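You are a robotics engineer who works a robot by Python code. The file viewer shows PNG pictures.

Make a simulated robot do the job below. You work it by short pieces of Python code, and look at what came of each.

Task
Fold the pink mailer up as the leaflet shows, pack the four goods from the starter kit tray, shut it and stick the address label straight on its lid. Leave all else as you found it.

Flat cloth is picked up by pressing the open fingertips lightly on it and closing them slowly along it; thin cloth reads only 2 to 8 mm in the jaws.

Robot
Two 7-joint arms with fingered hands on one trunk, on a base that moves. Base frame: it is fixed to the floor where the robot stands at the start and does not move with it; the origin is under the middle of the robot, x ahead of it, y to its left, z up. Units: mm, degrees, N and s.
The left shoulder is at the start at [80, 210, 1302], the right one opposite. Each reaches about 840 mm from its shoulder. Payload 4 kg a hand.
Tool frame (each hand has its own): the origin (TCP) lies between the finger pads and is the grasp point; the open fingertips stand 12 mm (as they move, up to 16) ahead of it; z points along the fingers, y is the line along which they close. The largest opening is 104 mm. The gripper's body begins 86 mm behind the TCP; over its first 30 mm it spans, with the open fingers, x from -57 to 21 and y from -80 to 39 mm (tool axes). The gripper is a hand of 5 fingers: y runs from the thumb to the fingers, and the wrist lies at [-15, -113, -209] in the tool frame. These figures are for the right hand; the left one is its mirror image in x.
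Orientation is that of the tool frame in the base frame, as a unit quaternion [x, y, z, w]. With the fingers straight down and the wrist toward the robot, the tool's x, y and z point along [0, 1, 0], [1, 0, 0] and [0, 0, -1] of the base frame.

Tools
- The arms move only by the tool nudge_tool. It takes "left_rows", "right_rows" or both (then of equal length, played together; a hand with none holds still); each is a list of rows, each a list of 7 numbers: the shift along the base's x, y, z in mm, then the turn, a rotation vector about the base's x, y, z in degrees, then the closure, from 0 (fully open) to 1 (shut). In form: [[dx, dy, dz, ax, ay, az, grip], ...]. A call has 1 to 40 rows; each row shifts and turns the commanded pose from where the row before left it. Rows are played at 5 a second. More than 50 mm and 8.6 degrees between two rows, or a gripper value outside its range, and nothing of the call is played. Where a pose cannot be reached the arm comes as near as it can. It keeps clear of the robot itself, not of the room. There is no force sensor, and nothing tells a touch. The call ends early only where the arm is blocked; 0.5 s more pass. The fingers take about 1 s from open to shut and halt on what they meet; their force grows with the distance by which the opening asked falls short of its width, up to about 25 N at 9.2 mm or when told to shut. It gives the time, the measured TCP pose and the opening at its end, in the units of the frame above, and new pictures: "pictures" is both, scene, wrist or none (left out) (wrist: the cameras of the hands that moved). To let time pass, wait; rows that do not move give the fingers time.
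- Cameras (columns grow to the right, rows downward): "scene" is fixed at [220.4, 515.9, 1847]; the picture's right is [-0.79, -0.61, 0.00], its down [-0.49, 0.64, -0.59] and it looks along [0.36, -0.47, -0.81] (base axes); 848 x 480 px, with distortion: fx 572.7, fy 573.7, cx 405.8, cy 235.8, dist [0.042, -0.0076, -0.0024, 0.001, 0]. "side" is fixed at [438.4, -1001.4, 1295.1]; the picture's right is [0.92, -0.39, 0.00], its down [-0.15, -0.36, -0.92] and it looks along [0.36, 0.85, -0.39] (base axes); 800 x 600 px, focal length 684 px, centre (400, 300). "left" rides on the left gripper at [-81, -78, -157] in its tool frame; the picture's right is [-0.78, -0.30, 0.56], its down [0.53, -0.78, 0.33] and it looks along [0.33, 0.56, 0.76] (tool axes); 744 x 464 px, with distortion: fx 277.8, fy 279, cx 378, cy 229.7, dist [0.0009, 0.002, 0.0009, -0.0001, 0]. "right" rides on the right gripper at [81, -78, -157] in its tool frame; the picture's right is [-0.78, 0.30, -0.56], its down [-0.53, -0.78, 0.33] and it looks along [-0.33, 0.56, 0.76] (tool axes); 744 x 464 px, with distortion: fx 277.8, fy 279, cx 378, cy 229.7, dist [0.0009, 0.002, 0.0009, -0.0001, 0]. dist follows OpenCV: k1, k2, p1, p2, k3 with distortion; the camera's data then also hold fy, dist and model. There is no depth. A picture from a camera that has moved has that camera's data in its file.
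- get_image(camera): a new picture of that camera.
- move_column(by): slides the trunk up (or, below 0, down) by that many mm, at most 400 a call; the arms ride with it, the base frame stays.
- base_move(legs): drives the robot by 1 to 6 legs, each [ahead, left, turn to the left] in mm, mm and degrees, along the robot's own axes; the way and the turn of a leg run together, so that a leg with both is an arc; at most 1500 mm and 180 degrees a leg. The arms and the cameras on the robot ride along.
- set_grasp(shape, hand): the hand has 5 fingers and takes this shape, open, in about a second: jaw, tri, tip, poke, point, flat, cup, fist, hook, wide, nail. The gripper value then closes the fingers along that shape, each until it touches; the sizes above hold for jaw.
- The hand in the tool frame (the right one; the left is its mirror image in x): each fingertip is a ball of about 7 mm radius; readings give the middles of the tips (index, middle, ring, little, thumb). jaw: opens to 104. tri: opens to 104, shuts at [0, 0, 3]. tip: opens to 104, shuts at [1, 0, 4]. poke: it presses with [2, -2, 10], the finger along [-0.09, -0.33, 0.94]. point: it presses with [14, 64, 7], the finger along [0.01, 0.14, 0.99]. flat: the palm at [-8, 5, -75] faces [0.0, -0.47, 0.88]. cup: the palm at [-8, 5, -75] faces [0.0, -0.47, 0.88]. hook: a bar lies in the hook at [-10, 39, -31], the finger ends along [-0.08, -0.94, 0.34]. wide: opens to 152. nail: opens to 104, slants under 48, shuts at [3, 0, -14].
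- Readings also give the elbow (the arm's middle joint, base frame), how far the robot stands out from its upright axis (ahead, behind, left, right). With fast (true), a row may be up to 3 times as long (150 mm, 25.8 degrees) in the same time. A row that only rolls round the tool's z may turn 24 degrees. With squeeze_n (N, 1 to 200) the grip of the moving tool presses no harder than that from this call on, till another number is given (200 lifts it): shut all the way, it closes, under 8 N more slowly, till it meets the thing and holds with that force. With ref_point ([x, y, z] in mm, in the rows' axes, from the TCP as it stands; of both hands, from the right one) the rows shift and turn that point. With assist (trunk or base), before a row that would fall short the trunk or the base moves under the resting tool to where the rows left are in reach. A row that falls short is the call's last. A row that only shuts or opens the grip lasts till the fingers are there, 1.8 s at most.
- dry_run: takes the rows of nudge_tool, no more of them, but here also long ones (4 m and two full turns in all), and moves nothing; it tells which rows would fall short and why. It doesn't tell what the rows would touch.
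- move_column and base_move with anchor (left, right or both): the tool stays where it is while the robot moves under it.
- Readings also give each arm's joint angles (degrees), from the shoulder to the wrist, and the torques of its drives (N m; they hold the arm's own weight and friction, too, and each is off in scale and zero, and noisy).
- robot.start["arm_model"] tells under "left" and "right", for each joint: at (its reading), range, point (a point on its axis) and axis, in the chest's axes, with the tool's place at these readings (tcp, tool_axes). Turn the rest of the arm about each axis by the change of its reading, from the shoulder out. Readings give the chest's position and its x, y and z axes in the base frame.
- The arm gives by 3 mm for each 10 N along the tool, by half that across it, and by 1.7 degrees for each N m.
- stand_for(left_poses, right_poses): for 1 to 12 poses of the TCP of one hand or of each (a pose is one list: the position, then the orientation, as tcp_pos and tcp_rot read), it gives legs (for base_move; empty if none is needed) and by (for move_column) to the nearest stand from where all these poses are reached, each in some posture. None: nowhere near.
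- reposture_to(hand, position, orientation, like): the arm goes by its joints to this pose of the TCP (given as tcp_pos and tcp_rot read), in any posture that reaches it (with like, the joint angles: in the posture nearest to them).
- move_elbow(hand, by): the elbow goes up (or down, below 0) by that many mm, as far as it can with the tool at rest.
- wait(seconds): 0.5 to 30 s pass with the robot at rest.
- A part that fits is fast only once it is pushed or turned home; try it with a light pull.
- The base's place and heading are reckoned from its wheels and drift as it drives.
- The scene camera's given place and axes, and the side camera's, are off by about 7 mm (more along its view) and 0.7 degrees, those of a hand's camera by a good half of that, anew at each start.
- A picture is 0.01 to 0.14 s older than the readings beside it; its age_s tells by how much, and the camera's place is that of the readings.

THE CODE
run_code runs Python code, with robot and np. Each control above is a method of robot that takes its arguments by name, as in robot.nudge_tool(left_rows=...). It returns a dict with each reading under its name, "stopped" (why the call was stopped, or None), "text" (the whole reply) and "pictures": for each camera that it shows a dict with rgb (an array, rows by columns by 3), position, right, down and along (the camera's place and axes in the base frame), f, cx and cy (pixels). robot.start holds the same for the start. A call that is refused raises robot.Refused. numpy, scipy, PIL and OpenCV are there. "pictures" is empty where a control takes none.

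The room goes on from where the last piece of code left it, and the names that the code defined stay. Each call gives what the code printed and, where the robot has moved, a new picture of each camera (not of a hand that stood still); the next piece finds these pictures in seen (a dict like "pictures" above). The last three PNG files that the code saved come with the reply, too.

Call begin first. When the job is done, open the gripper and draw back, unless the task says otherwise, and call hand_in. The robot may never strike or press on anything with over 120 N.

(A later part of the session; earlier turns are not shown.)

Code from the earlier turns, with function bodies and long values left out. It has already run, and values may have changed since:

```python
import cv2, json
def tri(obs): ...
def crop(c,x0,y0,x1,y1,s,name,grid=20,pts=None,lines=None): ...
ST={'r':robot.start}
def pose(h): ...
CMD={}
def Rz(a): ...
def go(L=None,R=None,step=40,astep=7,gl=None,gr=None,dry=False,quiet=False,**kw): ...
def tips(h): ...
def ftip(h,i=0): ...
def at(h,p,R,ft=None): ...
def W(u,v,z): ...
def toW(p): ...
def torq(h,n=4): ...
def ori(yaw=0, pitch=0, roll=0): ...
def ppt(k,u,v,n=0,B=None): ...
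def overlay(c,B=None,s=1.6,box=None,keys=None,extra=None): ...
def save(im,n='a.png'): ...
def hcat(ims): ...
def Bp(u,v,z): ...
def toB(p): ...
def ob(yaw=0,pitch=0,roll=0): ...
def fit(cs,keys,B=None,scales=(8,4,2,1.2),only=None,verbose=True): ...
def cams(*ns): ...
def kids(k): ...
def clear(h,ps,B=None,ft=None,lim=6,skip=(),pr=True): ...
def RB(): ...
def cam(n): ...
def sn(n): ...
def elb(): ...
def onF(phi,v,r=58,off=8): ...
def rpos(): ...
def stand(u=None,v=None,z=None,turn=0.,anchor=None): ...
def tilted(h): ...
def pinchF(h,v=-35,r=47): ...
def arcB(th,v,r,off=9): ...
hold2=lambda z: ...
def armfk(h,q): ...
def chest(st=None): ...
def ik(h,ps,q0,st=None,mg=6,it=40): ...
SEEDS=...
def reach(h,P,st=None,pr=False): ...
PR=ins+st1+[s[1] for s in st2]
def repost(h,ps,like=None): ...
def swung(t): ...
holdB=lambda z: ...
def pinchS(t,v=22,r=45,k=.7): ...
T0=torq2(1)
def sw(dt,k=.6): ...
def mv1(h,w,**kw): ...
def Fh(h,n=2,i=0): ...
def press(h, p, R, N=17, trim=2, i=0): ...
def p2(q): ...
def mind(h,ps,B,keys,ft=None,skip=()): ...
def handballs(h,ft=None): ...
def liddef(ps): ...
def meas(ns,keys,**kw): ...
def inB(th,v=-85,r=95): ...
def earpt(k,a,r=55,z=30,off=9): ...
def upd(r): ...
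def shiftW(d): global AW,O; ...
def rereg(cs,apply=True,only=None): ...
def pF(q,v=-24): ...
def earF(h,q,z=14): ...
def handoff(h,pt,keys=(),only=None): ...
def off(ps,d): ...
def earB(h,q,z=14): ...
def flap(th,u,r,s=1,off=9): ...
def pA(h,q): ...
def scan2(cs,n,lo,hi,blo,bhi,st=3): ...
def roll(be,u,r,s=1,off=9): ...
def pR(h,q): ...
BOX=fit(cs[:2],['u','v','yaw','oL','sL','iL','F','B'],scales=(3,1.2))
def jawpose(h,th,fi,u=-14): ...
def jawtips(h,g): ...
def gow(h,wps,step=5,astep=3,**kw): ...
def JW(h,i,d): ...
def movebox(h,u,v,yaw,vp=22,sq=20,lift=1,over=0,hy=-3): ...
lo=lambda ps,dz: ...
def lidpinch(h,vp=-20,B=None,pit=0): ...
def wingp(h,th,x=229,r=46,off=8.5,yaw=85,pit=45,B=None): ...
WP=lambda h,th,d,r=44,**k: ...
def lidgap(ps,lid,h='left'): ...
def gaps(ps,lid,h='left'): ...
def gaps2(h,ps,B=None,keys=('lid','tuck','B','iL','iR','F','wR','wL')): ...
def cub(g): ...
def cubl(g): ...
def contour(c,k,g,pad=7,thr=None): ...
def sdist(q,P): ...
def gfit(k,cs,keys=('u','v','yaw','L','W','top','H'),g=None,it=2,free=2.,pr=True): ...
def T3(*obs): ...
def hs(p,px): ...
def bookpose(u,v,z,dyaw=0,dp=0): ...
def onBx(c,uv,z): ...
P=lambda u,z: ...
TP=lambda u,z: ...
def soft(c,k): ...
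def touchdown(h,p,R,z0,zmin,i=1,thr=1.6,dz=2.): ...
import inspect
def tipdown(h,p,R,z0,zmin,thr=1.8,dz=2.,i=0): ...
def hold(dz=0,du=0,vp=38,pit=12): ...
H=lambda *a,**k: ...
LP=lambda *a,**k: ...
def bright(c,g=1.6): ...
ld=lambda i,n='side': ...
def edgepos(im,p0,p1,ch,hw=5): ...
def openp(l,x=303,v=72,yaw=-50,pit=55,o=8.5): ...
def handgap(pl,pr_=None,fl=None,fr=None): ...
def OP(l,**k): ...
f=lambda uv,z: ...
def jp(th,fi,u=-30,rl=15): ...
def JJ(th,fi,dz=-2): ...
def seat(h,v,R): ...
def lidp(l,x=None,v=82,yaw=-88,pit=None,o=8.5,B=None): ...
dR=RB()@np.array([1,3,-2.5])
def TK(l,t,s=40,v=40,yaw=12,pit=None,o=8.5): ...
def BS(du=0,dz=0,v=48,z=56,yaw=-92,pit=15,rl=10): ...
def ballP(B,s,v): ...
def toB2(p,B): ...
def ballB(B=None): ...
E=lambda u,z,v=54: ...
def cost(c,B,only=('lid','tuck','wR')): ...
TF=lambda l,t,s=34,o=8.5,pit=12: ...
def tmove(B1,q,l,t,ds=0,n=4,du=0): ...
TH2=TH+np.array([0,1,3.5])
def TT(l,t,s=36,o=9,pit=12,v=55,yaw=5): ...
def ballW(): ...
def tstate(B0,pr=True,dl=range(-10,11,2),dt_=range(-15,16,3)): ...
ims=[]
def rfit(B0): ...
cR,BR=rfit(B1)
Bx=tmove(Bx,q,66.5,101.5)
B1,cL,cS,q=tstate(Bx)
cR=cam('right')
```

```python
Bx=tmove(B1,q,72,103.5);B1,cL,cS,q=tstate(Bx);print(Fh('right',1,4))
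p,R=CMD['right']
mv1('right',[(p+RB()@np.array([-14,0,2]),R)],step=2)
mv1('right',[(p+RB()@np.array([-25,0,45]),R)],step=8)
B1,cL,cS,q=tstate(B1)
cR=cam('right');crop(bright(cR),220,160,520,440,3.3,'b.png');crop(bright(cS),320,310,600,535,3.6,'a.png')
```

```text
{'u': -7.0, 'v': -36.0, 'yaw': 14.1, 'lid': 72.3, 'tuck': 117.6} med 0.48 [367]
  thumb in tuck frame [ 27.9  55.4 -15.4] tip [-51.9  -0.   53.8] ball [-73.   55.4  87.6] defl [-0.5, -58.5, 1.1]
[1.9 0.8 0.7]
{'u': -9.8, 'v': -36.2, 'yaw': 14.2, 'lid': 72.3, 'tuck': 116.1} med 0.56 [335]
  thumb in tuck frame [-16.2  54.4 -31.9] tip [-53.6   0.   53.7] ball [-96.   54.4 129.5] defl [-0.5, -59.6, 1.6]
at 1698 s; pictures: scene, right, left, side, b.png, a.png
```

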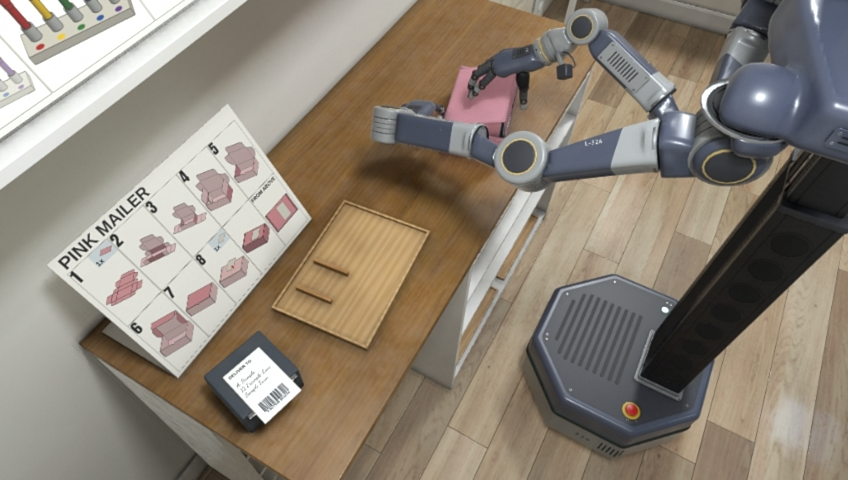

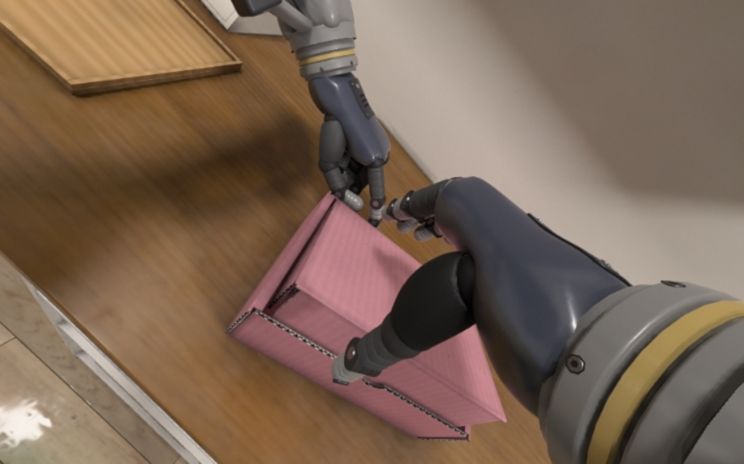

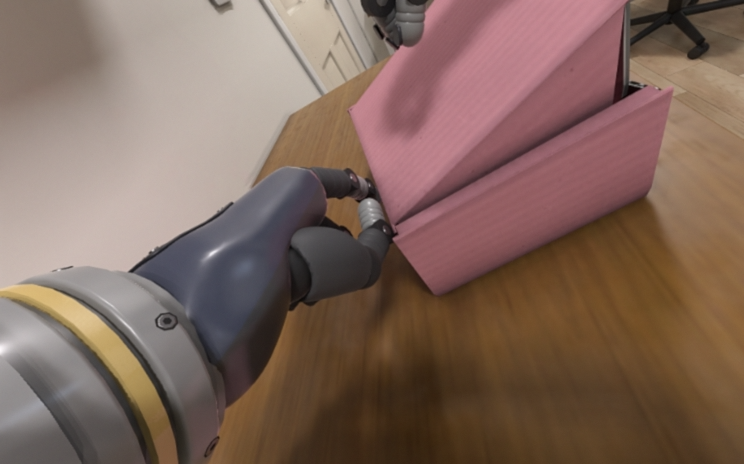

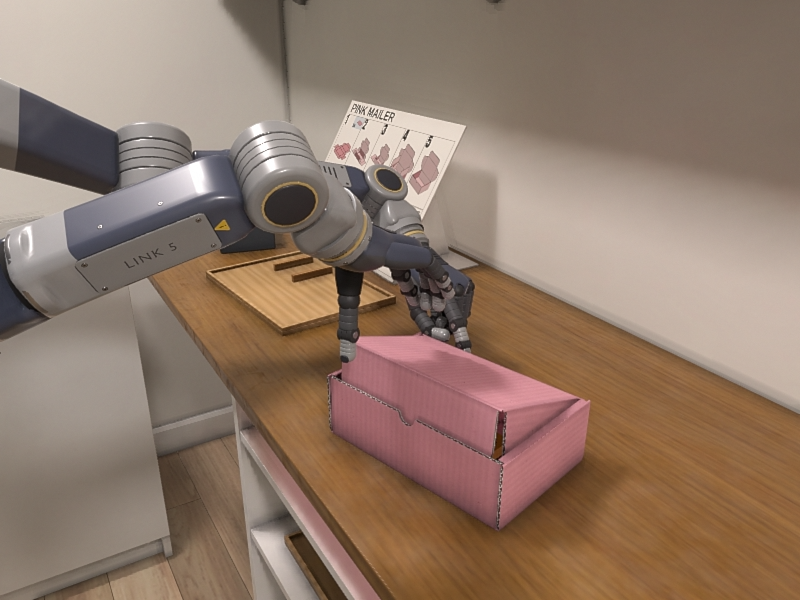

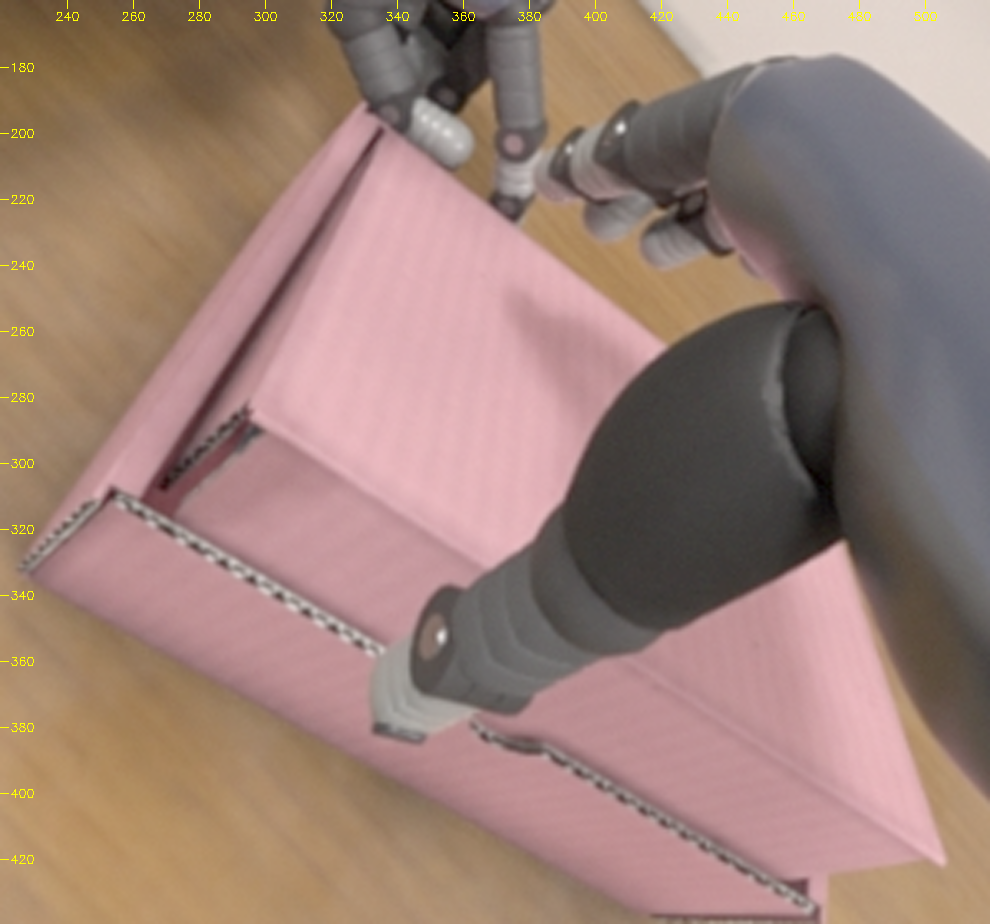

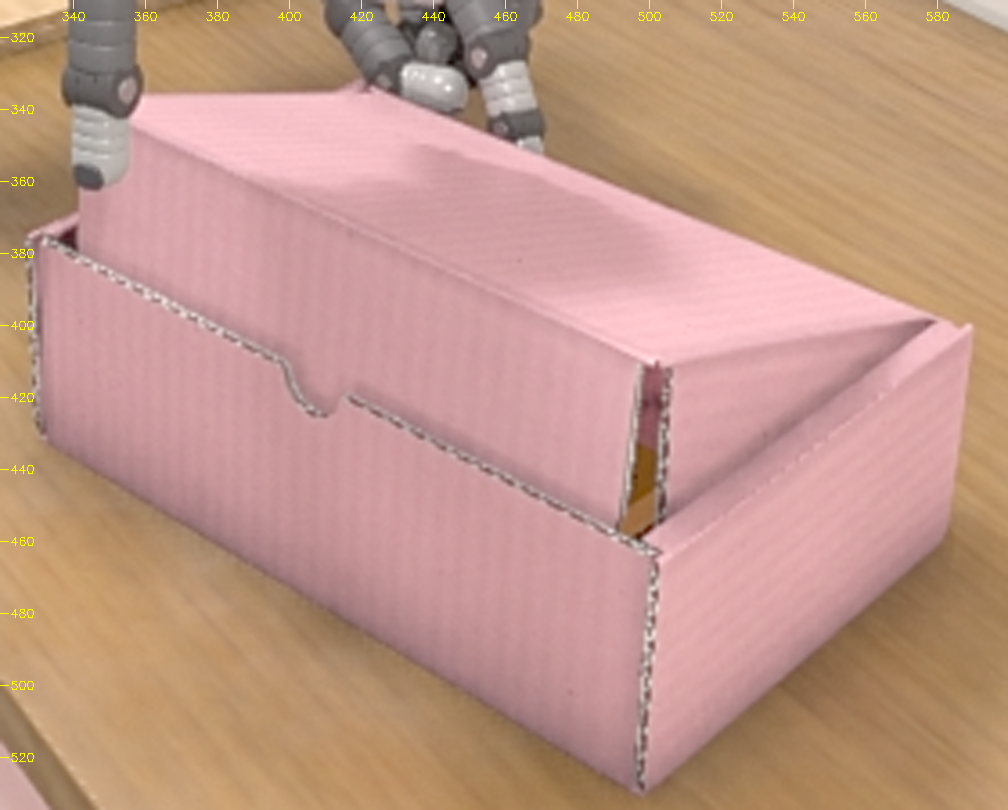

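```python
BOX.update(u=-9.8,v=-36.2,yaw=14.2,lid=72.3,tuck=99)
def TL(l,x=266,o=9,v=25,pit=12): return at('right',ppt('lid',x,v,-o,B={**BOX,'lid':l})+dR,ob(5,pit),TH2)
for l in (72,80,91): print(clear('right',TL(l),{**BOX,'lid':l},lim=12,pr=False),handgap(CMD['left'],TL(l)))
p,R=CMD['right']
mv1('right',[(p+[0,0,15],R),TL(72.3,o=30),TL(72.3,o=14)],step=8);T0['right']=torq('right',2)
ims=[]
for ls in ((74,77,80),(83,86),(88,),(90,)):
    mv1('right',[TL(l) for l in ls],step=2.5);F=Fh('right',1,4)
    cS=cam('side');B1=fit([cS],['u','v','yaw','lid'],B={**BOX,'lid':ls[-1]},scales=(4,2,1.2),only=['base','lid','oR','oL','F']);print(ls[-1],F)
    if F[2]<-9: break
cL,cR=cams('left','right');crop(bright(cS),320,310,600,535,3.6,'a.png');crop(bright(cL),340,0,700,310,2.8,'b.png')
```

```text
lid/thumbD:1 indexP-indexD 38
lid/thumbD:1 indexP-indexD 29
lid/thumbD:1 indexM-indexD 20
right hand would fall short: row 7, 8, 9, 10, 11 (row 7: joint 1, 2 at its end (1 is at the shoulder); short by 6.0 mm and 0.0 degrees; another posture of the arm reaches the last pose; with assist the robot looks for a place from which the rows are in reach)
right fingertips at the last pose, as now bent (base frame): [[799.0, -367.0, 991.0], [807.0, -382.0, 990.0], [814.0, -397.0, 993.0], [816.0, -413.0, 1013.0], [700.0, -427.0, 967.0]]
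Traceback (most recent call last):
  File "code256", line 5, in <module>
    mv1('right',[(p+[0,0,15],R),TL(72.3,o=30),TL(72.3,o=14)],step=8);T0['right']=torq('right',2)
    ~~~^^^^^^^^^^^^^^^^^^^^^^^^^^^^^^^^^^^^^^^^^^^^^^^^^^^^^^^^^^^^^
  File "code51", line 3, in mv1
    def mv1(h,w,**kw): mv(**{'L' if h=='left' else 'R':w},**kw)
                       ~~^^^^^^^^^^^^^^^^^^^^^^^^^^^^^^^^^^^^^^
  File "code25", line 9, in mv
    print(t[:900]);raise Halt('not in reach')
                   ^^^^^^^^^^^^^^^^^^^^^^^^^^
Halt: not in reach
at 1698 s; pictures: scene, side
```

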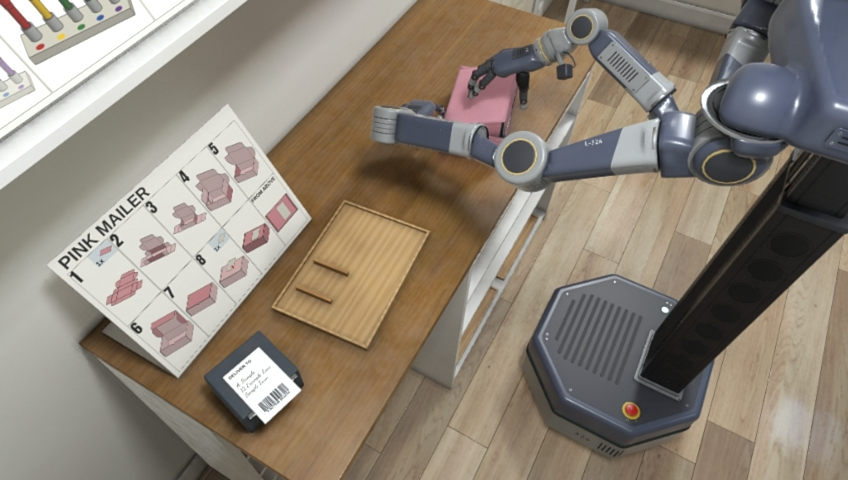

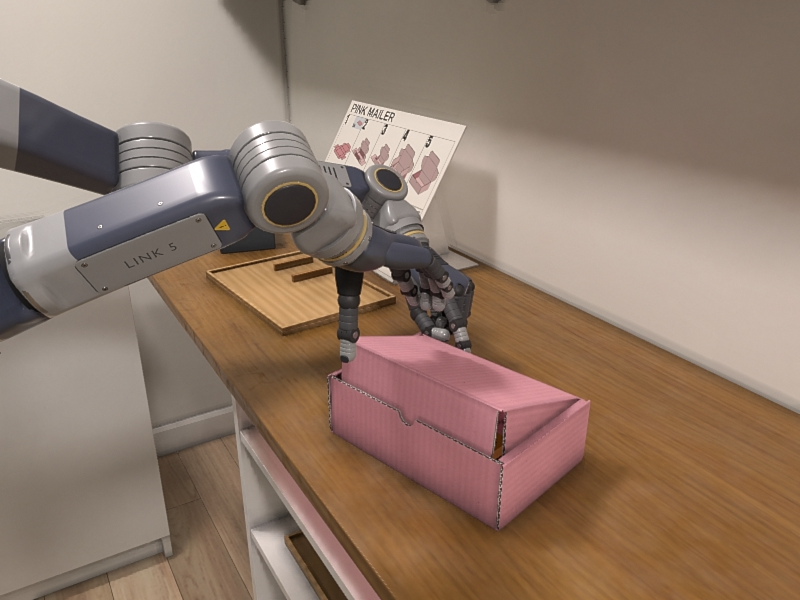

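```python
MI=ftip('right',1)+np.array([0,0,3.5])
def TL(l,x=264,o=9,v=25,pit=10): return at('right',ppt('lid',x,v,-o,B={**BOX,'lid':l})+dR,ob(5,pit),MI)
for l in (72,80,91): print(clear('right',TL(l),{**BOX,'lid':l},lim=12,pr=False),handgap(CMD['left'],TL(l)))
w=[TL(72.3,o=32),TL(72.3,o=14)]
t_=go(R=w+[TL(80),TL(95)],dry=True,step=8);assert t_.startswith('every')
mv1('right',w,step=8);T0['right']=torq('right',2)
for ls in ((74,77,80),(83,86),(88,),(90,)):
    mv1('right',[TL(l) for l in ls],step=2.5);F=Fh('right',1,1)
    cS=cam('side');B1=fit([cS],['u','v','yaw','lid'],B={**BOX,'lid':ls[-1]},scales=(4,2,1.2),only=['base','lid','oR','oL','F']);print(ls[-1],F)
    if F[2]<-9: break
cL,cR=cams('left','right');crop(bright(cS),320,310,600,535,3.6,'a.png');crop(bright(cL),340,0,700,310,2.8,'b.png')
```

```text
lid/middleD:1 lid/indexD:2 lid/ringD:5 indexM-indexD 121
lid/middleD:1 lid/indexD:2 lid/ringD:5 indexM-indexD 122
lid/middleD:1 lid/indexD:2 lid/ringD:4 indexD-middleD 121
every row is in reach
right fingertips at the last pose, as now bent (base frame): [[684.0, -415.0, 917.0], [692.0, -430.0, 916.0], [700.0, -445.0, 919.0], [702.0, -461.0, 939.0], [584.0, -476.0, 897.0]]
{'u': -10.0, 'v': -36.1, 'yaw': 13.8, 'lid': 79.0} med 0.66 [316]
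80 [-1.1 -0.5  0.1]
{'u': -10.8, 'v': -37.1, 'yaw': 14.2, 'lid': 84.6} med 0.70 [326]
86 [-2.2 -0.7 -0.1]
{'u': -10.4, 'v': -36.9, 'yaw': 14.0, 'lid': 86.8} med 0.66 [330]
88 [ 0.3 -0.9 -1.4]
{'u': -8.9, 'v': -36.8, 'yaw': 14.4, 'lid': 90.0} med 0.48 [329]
90 [-1.5 -1.  -0.3]
at 1709 s; pictures: scene, right, side, a.png, b.png
```

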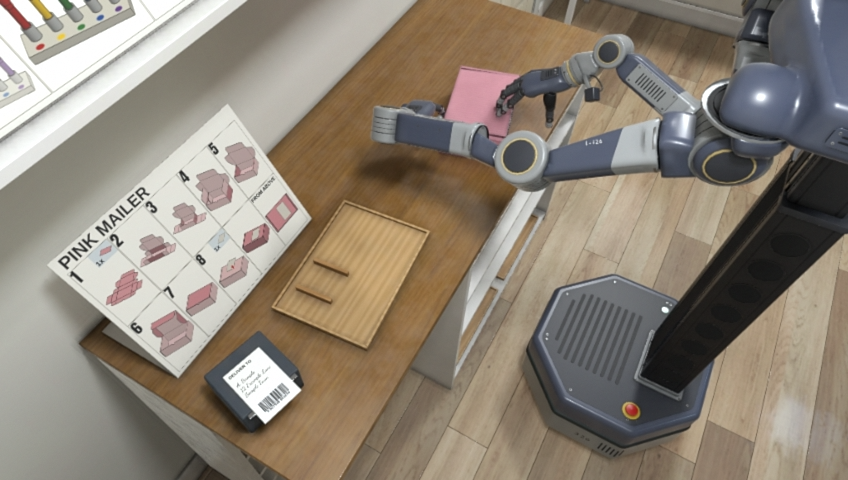

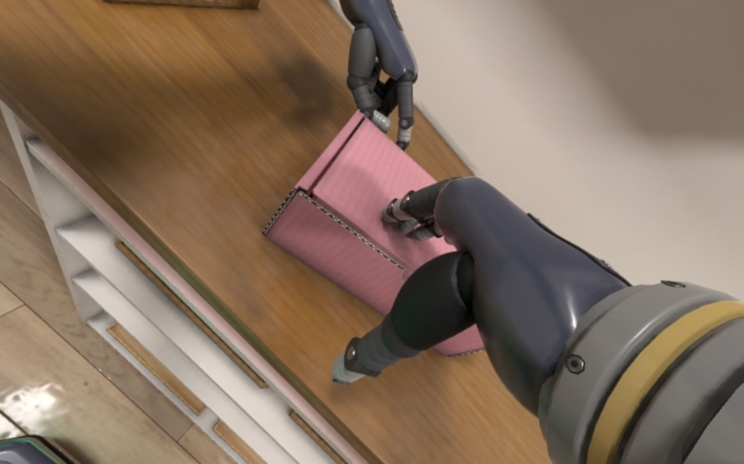

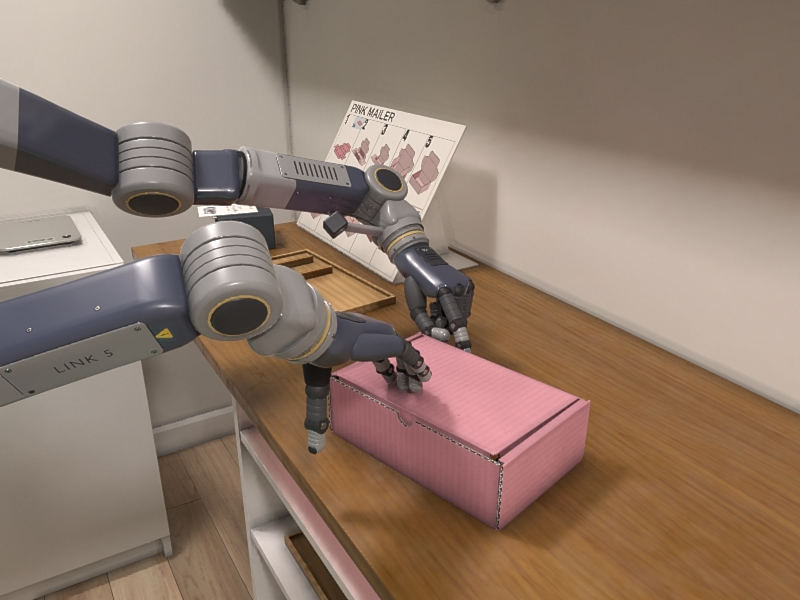

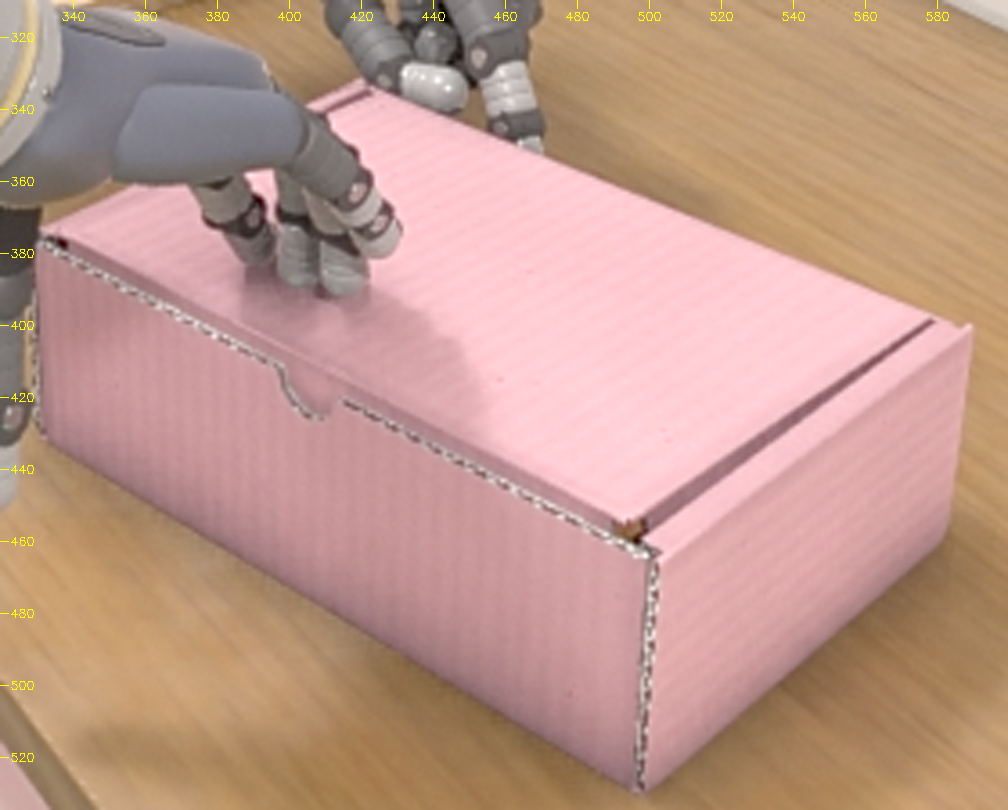

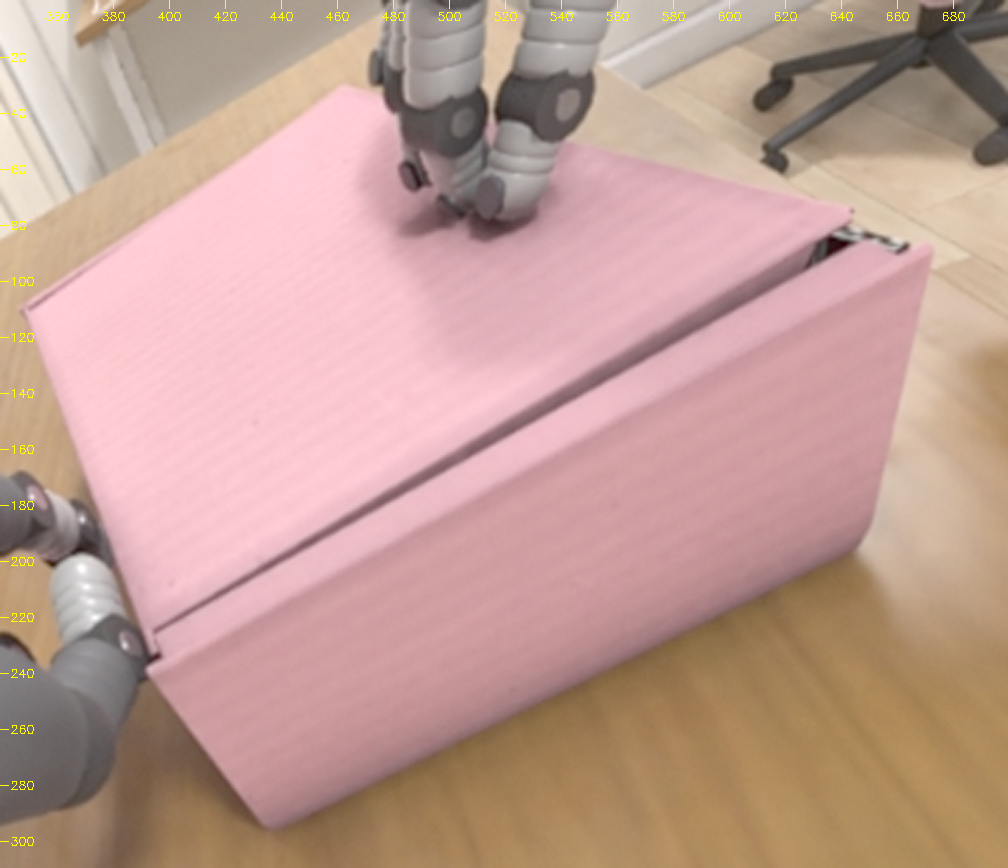

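```python
ims=[]
for l in (91,92,93,94,95):
    mv1('right',TL(l),step=2.5);F=Fh('right',1,1);cL=cam('left');print(l,F,toB(tips('right')[1]))
    ims.append(cv2.putText(cv2.resize(bright(cL)['rgb'][55:135,590:690],None,fx=4,fy=4,interpolation=cv2.INTER_CUBIC),str(l),(5,20),0,.7,(0,0,0),2))
    if F[2]<-6: break
mv1('right',[TL(90,o=16),TL(90,o=40)],step=4)
cL,cR,cS=cams('left','right','side')
ims.append(cv2.resize(bright(cL)['rgb'][55:135,590:690],None,fx=4,fy=4,interpolation=cv2.INTER_CUBIC))
while len(ims)%3: ims.append(ims[0]*0)
save(np.vstack([np.hstack(ims[i:i+3]) for i in range(0,len(ims),3)]),'b.png');crop(bright(cS),320,310,600,535,3.6,'a.png')
```

```text
91 [-1.2 -1.  -0.5] [-41.9  29.6  84.9]
92 [-1.8 -0.4 -0.3] [-42.8  30.1  82.6]
93 [-1.9 -1.3 -0.3] [-43.9  29.7  82.8]
94 [-2.2 -1.2  0.1] [-45.3  29.2  80.2]
95 [-1.6 -1.7 -2.1] [-45.2  31.1  78.4]
at 1717 s; pictures: scene, right, side, b.png, a.png
```

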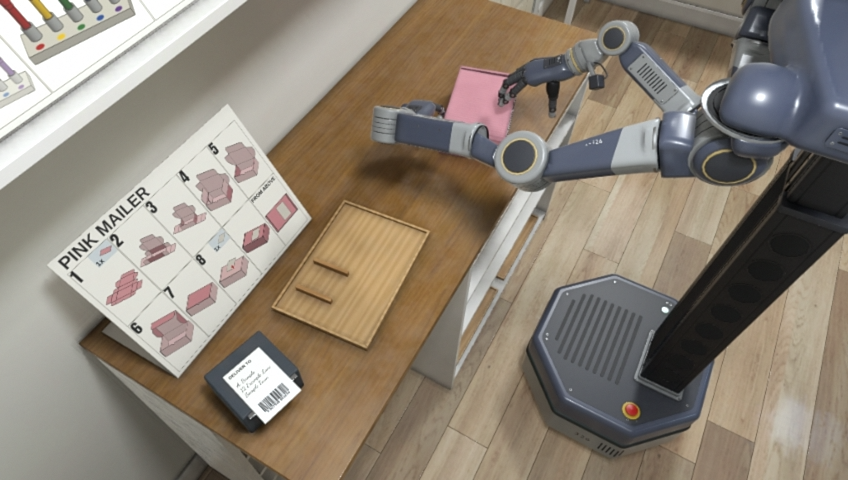

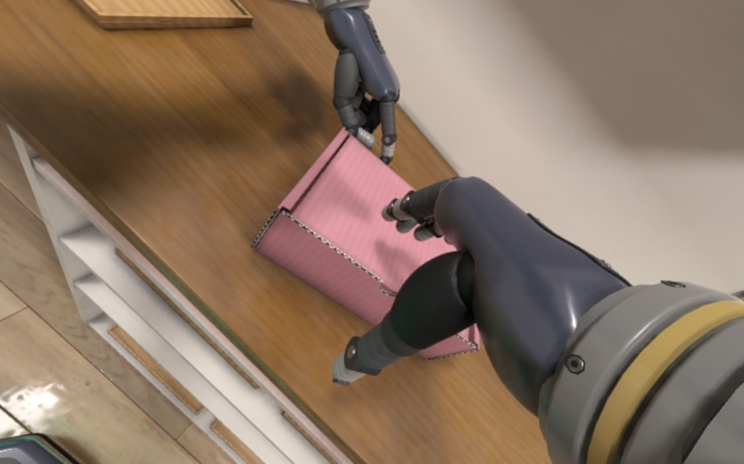

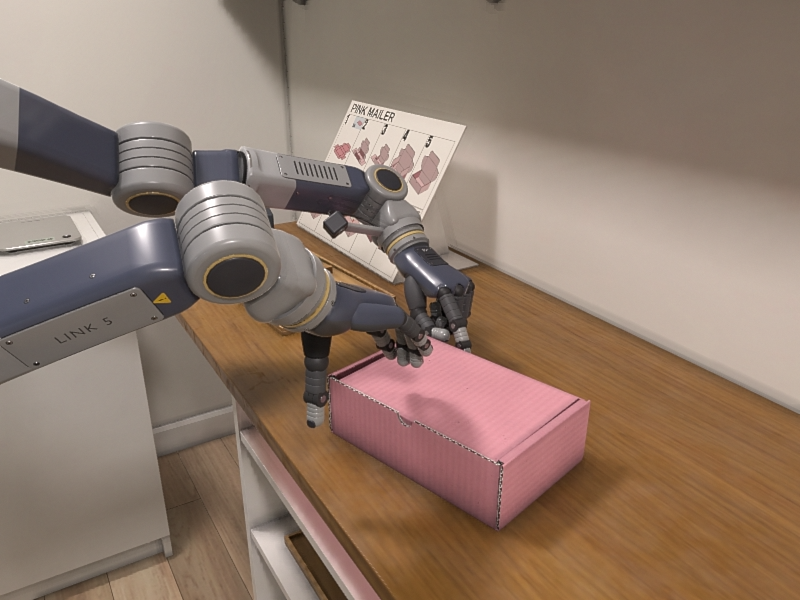

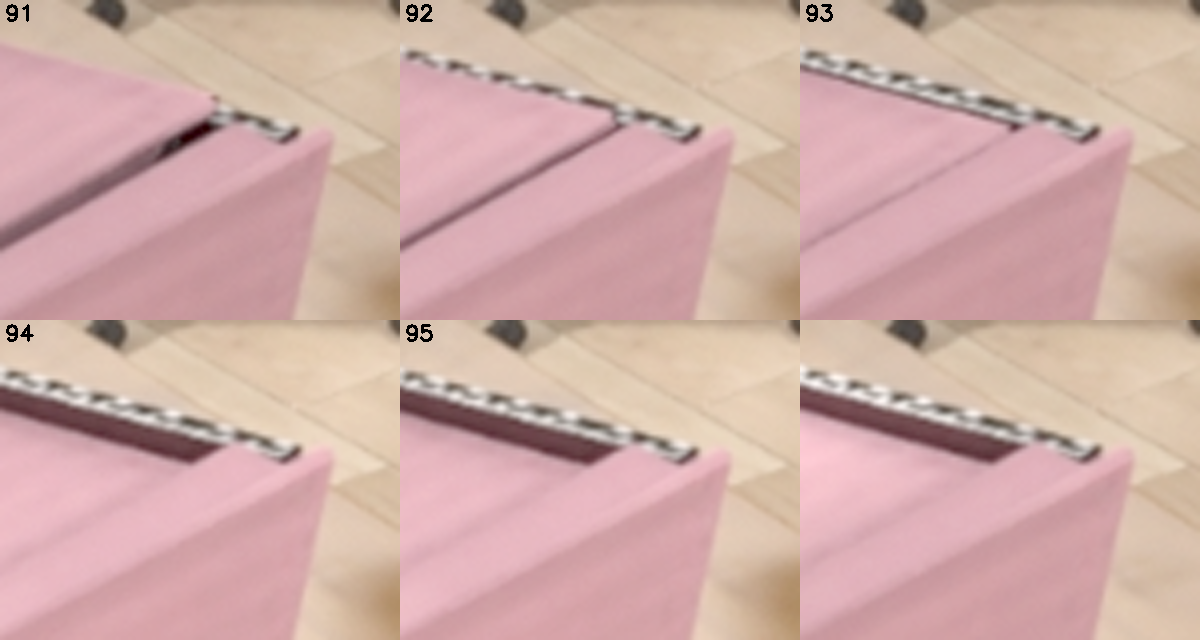

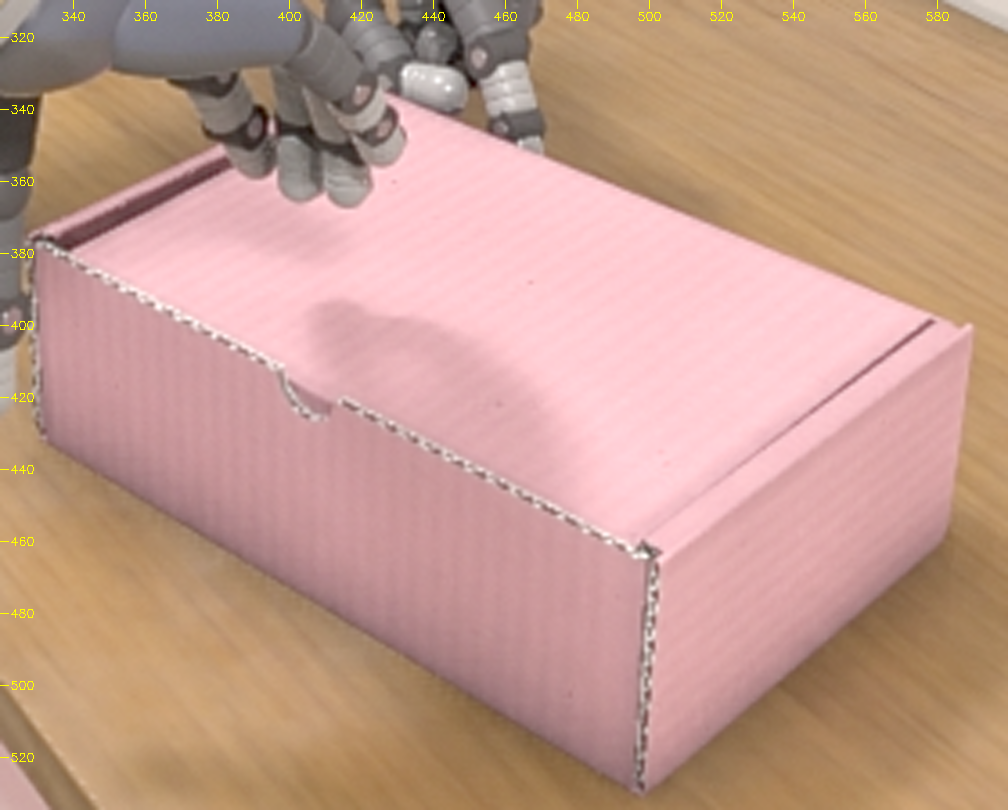

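```python
p,R=CMD['left']
mv1('left',[(p+RB()@np.array([8,0,0]),R),(p+RB()@np.array([8,10,70]),R),(W(-90,260,190),ori(-55,20))],step=20)
p,R=CMD['right'];mv1('right',(p+[0,0,25],R),step=10)
cS=cam('side');B1=fit([cS],['u','v','yaw','lid','F','B'],B={**BOX,'lid':92,'tuck':88},scales=(4,2,1.2),only=['base','lid','oR','oL','F','B']);shut0=cS
BOX.update({k:B1[k] for k in('u','v','yaw','F')});BOX.update(lid=92.3,B=90,tuck=88)
stand(z=560);elb();print(toW(pose('right')[0]),toW(pose('left')[0]))
```

```text
{'u': -9.0, 'v': -36.6, 'yaw': 14.3, 'lid': 90.7, 'F': 86.6, 'B': 90.8} med 0.46 [385]
stand [-571.7   18.3  556.6   -0.3]
elbows W [-441.5  450.3  363.2] [-501.4   36.   359.9] q [ 73.  52. -61.  98.  92. -77. -44.] [ 93. -50. -95. 120. -24. -76. -41.]
[-119.1  -25.3  297.7] [-90.7 260.3 353.7]
at 1725 s; pictures: scene, right, left, side
```

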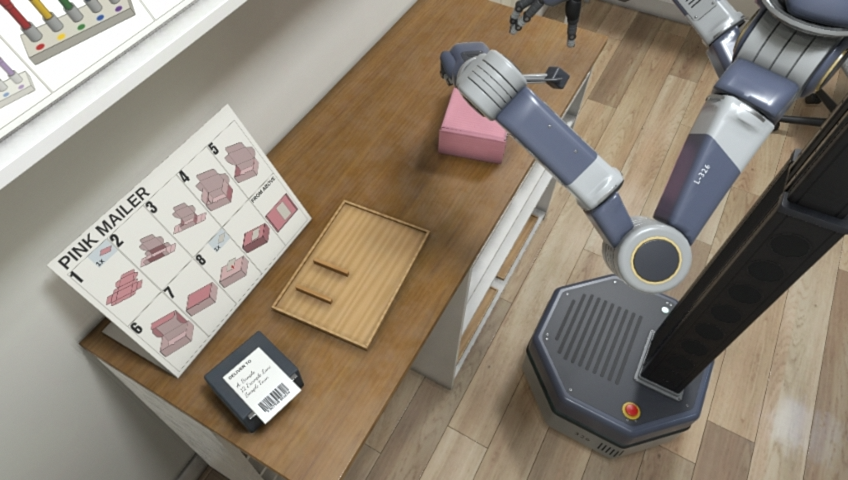

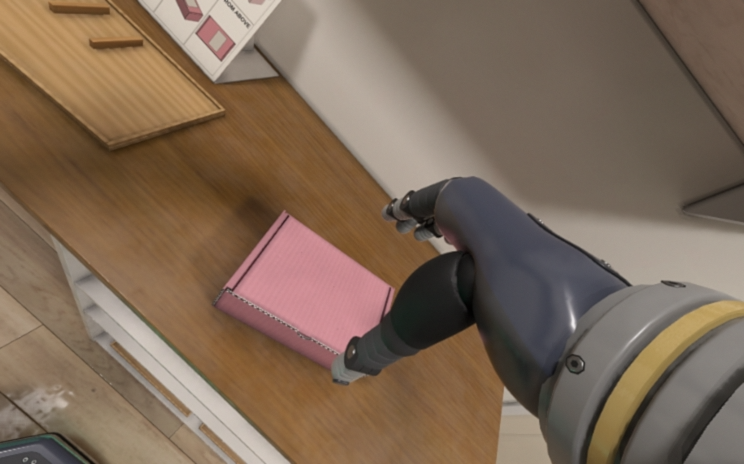

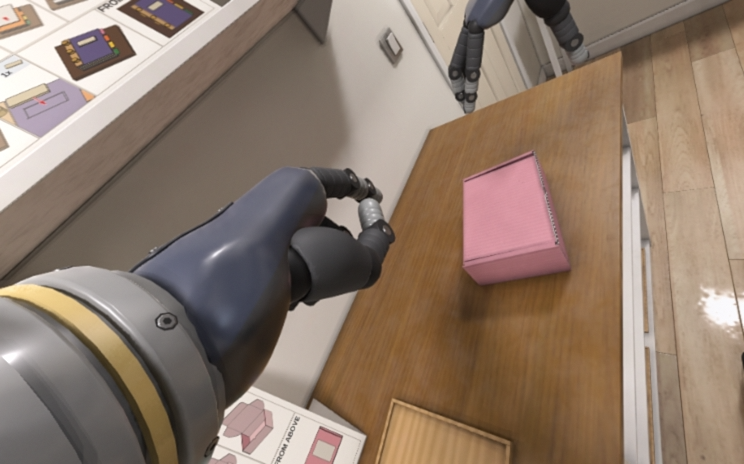

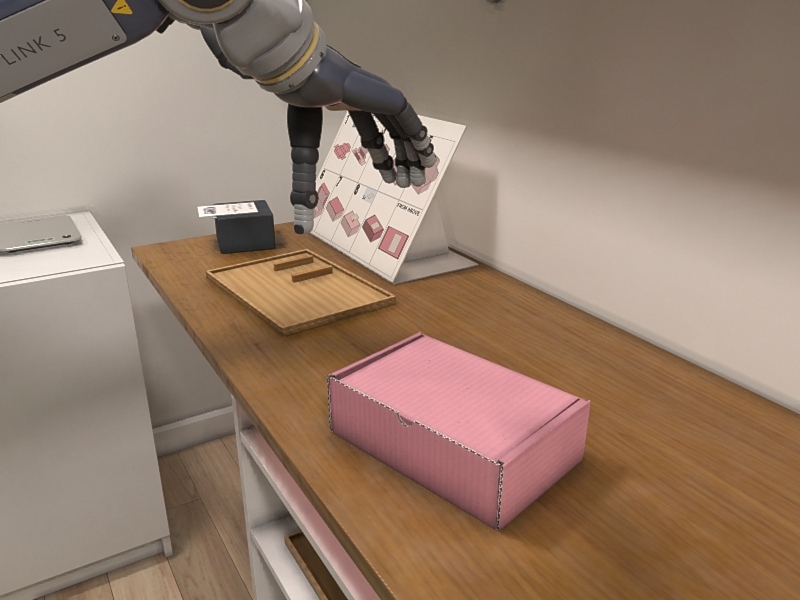

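```python
mv1('left',(W(-150,330,350),ori(-40,20)),step=25)
pS=(W(-170,-230,320),ori(20,15))
repost('right',pS,like=[62,41,-64,107,64,-72,-24]);elb()
cS,cC=cams('side','scene')
crop(cS,180,180,300,270,8,'a.png');crop(cC,190,320,320,445,7,'b.png')
```

```text
right pos [ 618.  -655.7 1160.4] err [ 0.7  0.8 -0.1] aerr 0.1 w 104.0 q [  97.   88. -108.  131.   50.  -29.   33.] elb [ 285. -972. 1393.]
elbows W [-521.8  430.3  334.6] [-548.3 -488.7  552.6] q [ 94.  44. -62. 109.  88. -81. -41.] [  97.   88. -108.  131.   50.  -29.   33.]
at 1731 s; pictures: scene, right, left, side, a.png, b.png
```

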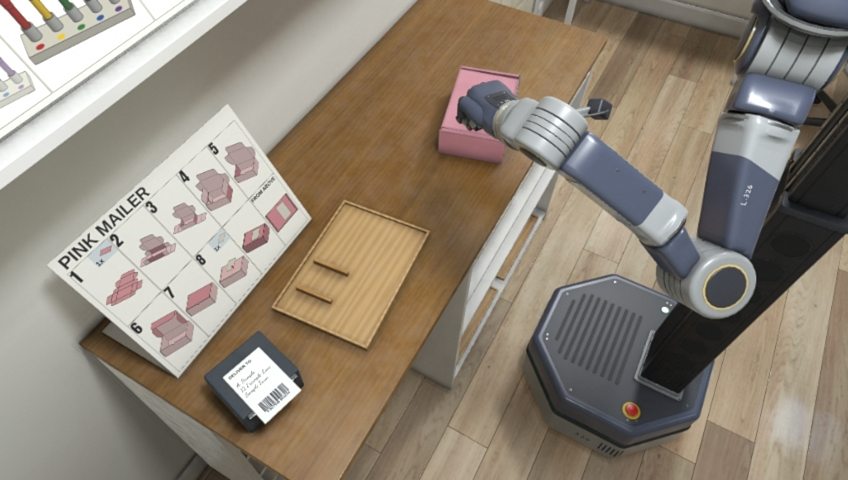

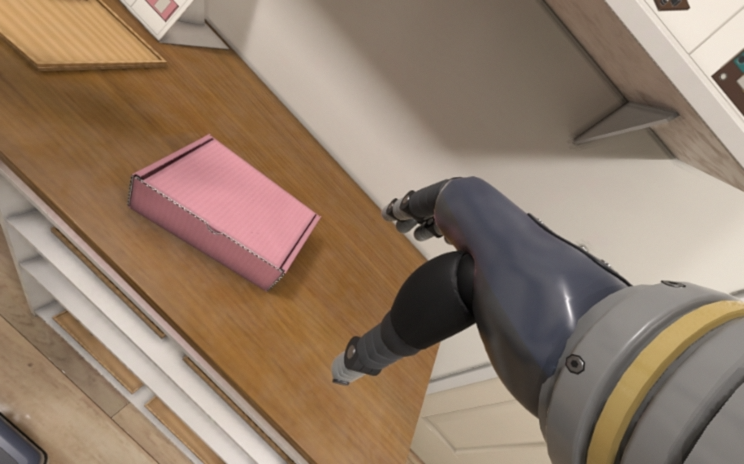

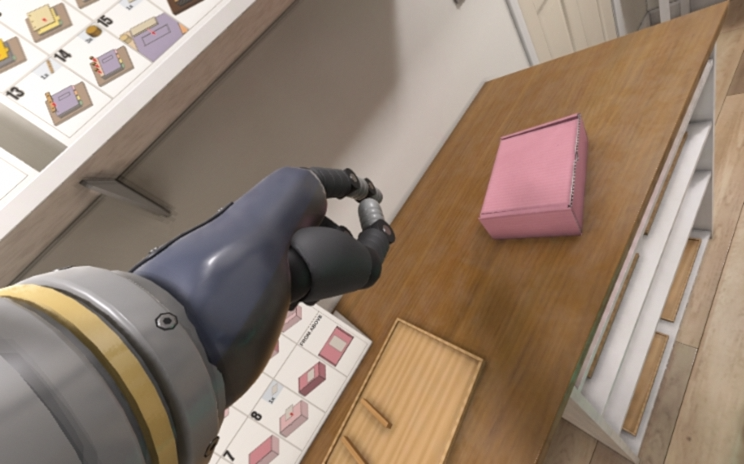

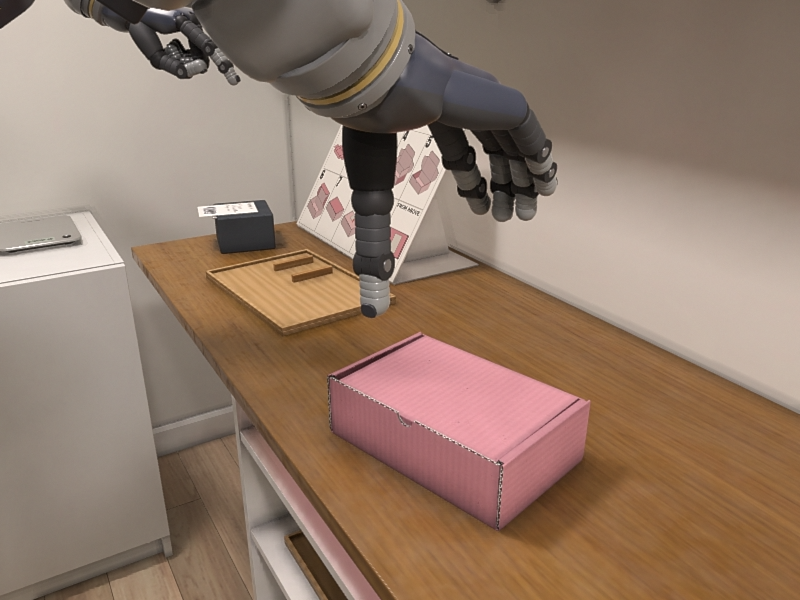

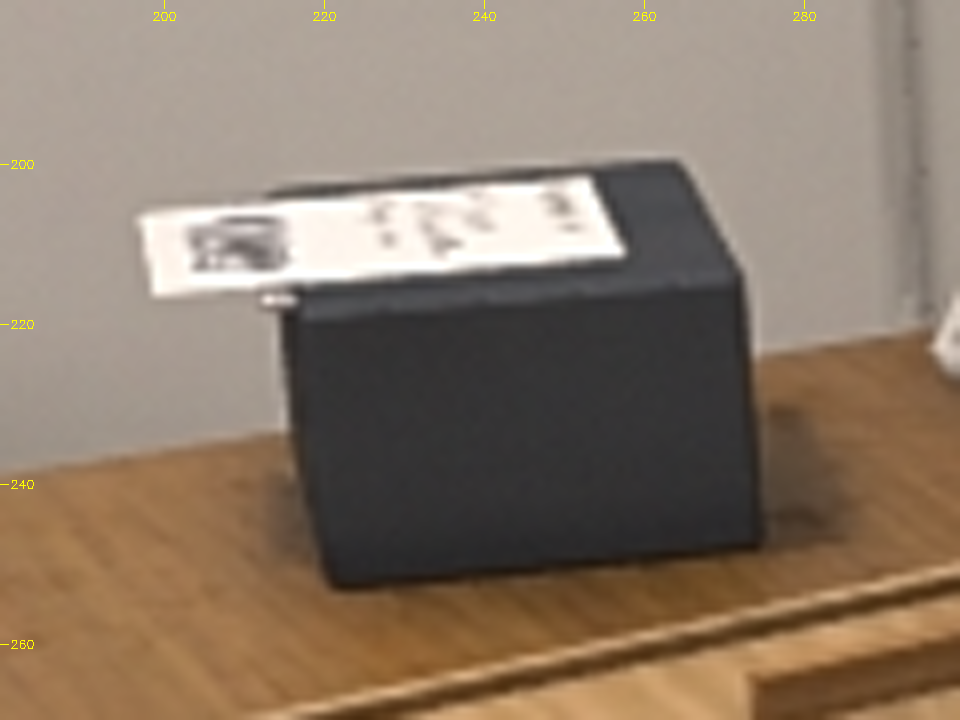

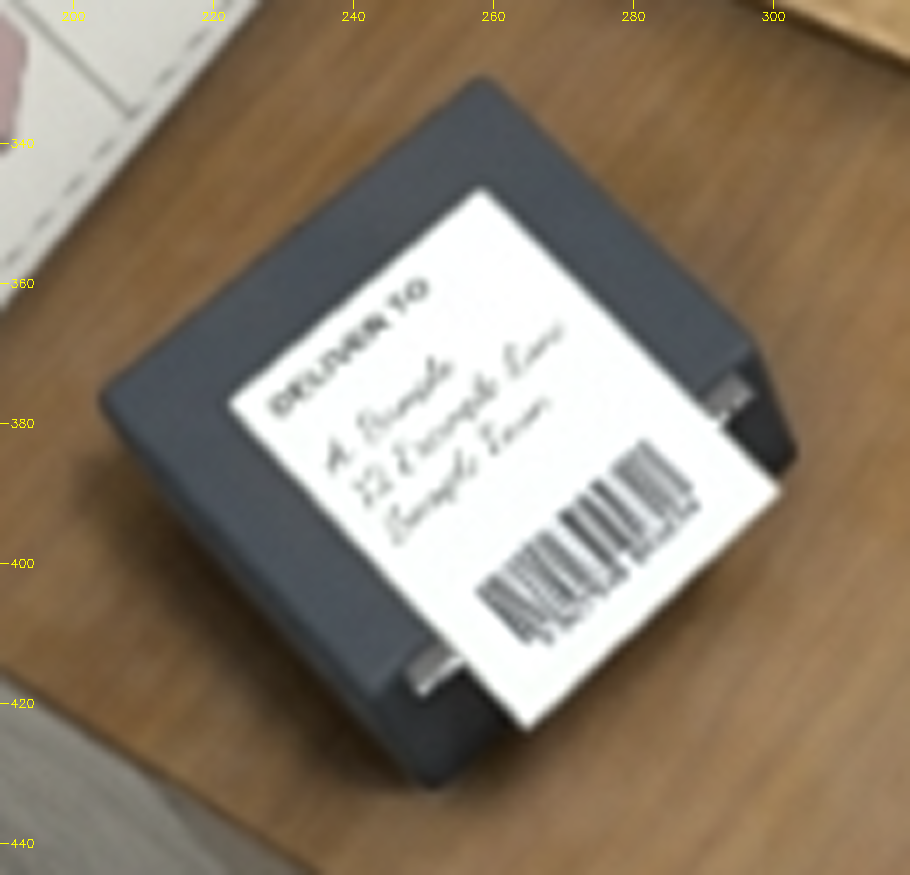

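```python
PT={'BR':((258.3,346.3),(257.8,211.3)),'BL':((222,377),(253.3,201.3)),'FL':((265,424),(196.6,206.3)),'FR':((301.5,389.7),(198.8,216.5)),
'pBR':((258.5,330),(272.5,214)),'pBL':((203.5,376.5),(264.5,199.5)),'pFL':((243.5,419),(213,203.5)),'pFR':((297.5,369.5),(217,219)),'pFRb':((303.5,385),(221,253)),'bar':((297,376.5),(212.5,217))}
LB={}
for k,(a,b) in PT.items():
    o=tri([(cC,a),(cS,b)]) if 1 else None
    LB[k]=toW(o[0] if isinstance(o,tuple) else o);print(k,LB[k].round(1),o[1] if isinstance(o,tuple) else '')
```

```text
BR [ 64.2 714.3  70.9] [0.0, 0.0]
BL [ 82.2 786.5  71.9] [0.2, 0.1]
FL [-26.2 814.   70.8] [0.0, 0.0]
FR [-43.8 741.3  70.3] [0.1, 0.1]
pBR [ 84.  689.   68.6] [0.1, 0.1]
pBL [111.1 799.6  68.6] [0.3, 0.2]
pFL [  9.5 823.5  69. ] [0.4, 0.3]
pFR [-17.  715.4  67.7] [0.0, 0.0]
pFRb [-16.7 715.2  -0.4] [0.1, 0.1]
bar [-23.  726.   69.4] [0.6, 0.5]
at 1731 s; pictures: none, as the robot has not moved
```

```python
print(toW(np.array([0,0,0.])),[ (k,v) for k,v in ST['r'].items() if 'out' in k or 'robot' in k])
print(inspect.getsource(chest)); print(SEEDS)
LC=(LB['BR']+LB['BL']+LB['FL']+LB['FR'])/4;d_=(LB['BR']+LB['BL']-LB['FL']-LB['FR'])/2;LY=np.degrees(np.arctan2(d_[1],d_[0]));print(LC,LY)
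def Lp(a,b,z): return W(*(np.array([LC[0],LC[1],0])+Rz(LY)@np.array([a,b,z])))
def LG(a=-45,b=0,z=71,pit=70,yaw=0): return at('left',Lp(a,b,z),ori(LY+yaw,pit),(0,-.5,3.5))
for st in [(-700,560,250),(-700,560,330),(-640,560,330),(-760,560,280),(-700,480,280),(-700,600,280)]:
    print(st);reach('left',[LG(),LG(a=-100),LG(z=150)],st=st,pr=True)
```

```text
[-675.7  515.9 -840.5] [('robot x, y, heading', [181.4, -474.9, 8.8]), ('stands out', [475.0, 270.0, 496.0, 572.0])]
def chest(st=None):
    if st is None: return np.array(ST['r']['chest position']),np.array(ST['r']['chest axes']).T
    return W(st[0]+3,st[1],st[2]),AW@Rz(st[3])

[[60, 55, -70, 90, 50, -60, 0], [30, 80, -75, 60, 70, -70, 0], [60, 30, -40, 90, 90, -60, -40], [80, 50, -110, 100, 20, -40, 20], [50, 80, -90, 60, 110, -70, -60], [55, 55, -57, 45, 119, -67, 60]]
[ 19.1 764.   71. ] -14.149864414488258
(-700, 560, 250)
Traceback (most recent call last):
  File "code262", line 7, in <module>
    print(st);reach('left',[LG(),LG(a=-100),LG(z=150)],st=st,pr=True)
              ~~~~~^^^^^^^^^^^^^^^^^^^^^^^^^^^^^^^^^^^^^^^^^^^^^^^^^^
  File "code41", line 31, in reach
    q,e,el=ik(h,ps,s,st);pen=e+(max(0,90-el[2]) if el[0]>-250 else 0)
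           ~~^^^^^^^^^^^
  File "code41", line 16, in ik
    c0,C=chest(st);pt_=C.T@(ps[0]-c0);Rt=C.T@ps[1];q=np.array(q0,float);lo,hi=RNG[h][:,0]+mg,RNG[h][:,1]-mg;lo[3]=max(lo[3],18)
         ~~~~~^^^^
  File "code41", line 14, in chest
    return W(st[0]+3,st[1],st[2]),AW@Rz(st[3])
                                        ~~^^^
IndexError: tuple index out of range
at 1731 s; pictures: none, as the robot has not moved
```

```python
for st in [(-700,540,250,0),(-700,540,330,0),(-640,540,330,0),(-760,540,280,0),(-700,460,280,0),(-680,520,400,0)]:
    print(st);reach('left',[LG(),LG(a=-100),LG(z=150)],st=st,pr=True)
print('box')
def LPz(pit=70,z=110): return at('left',Bp(-38,-20,z),ob(0,pit),(0,-.5,3.5))
PR=at('right',Bp(45,-20,82),ob(75,35),(13.7,63,5))
for st in [(-680,-200,300,0),(-680,-300,300,0),(-620,-250,330,0),(-680,-250,300,10),(-620,-300,380,10)]:
    print(st);reach('left',[LPz(),LPz(z=170)],st=st,pr=True);reach('right',[PR],st=st,pr=True)
```

```text
(-700, 540, 250, 0)
Traceback (most recent call last):
  File "code263", line 2, in <module>
    print(st);reach('left',[LG(),LG(a=-100),LG(z=150)],st=st,pr=True)
              ~~~~~^^^^^^^^^^^^^^^^^^^^^^^^^^^^^^^^^^^^^^^^^^^^^^^^^^
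  File "code41", line 31, in reach
    q,e,el=ik(h,ps,s,st);pen=e+(max(0,90-el[2]) if el[0]>-250 else 0)
           ~~^^^^^^^^^^^
  File "code41", line 18, in ik
    p,R,ax,pt=armfk(h,q);E=Rt@R.T;w=cv2.Rodrigues(E)[0].ravel();e=np.r_[pt_-p,200*w]
              ~~~~~^^^^^
  File "code41", line 5, in armfk
    a=AX[h][i];p=PT[h][i];ax.append(R@a);pt.append(R@p+t)
                 ~~^^^
KeyError: 'left'
at 1731 s; pictures: none, as the robot has not moved
```

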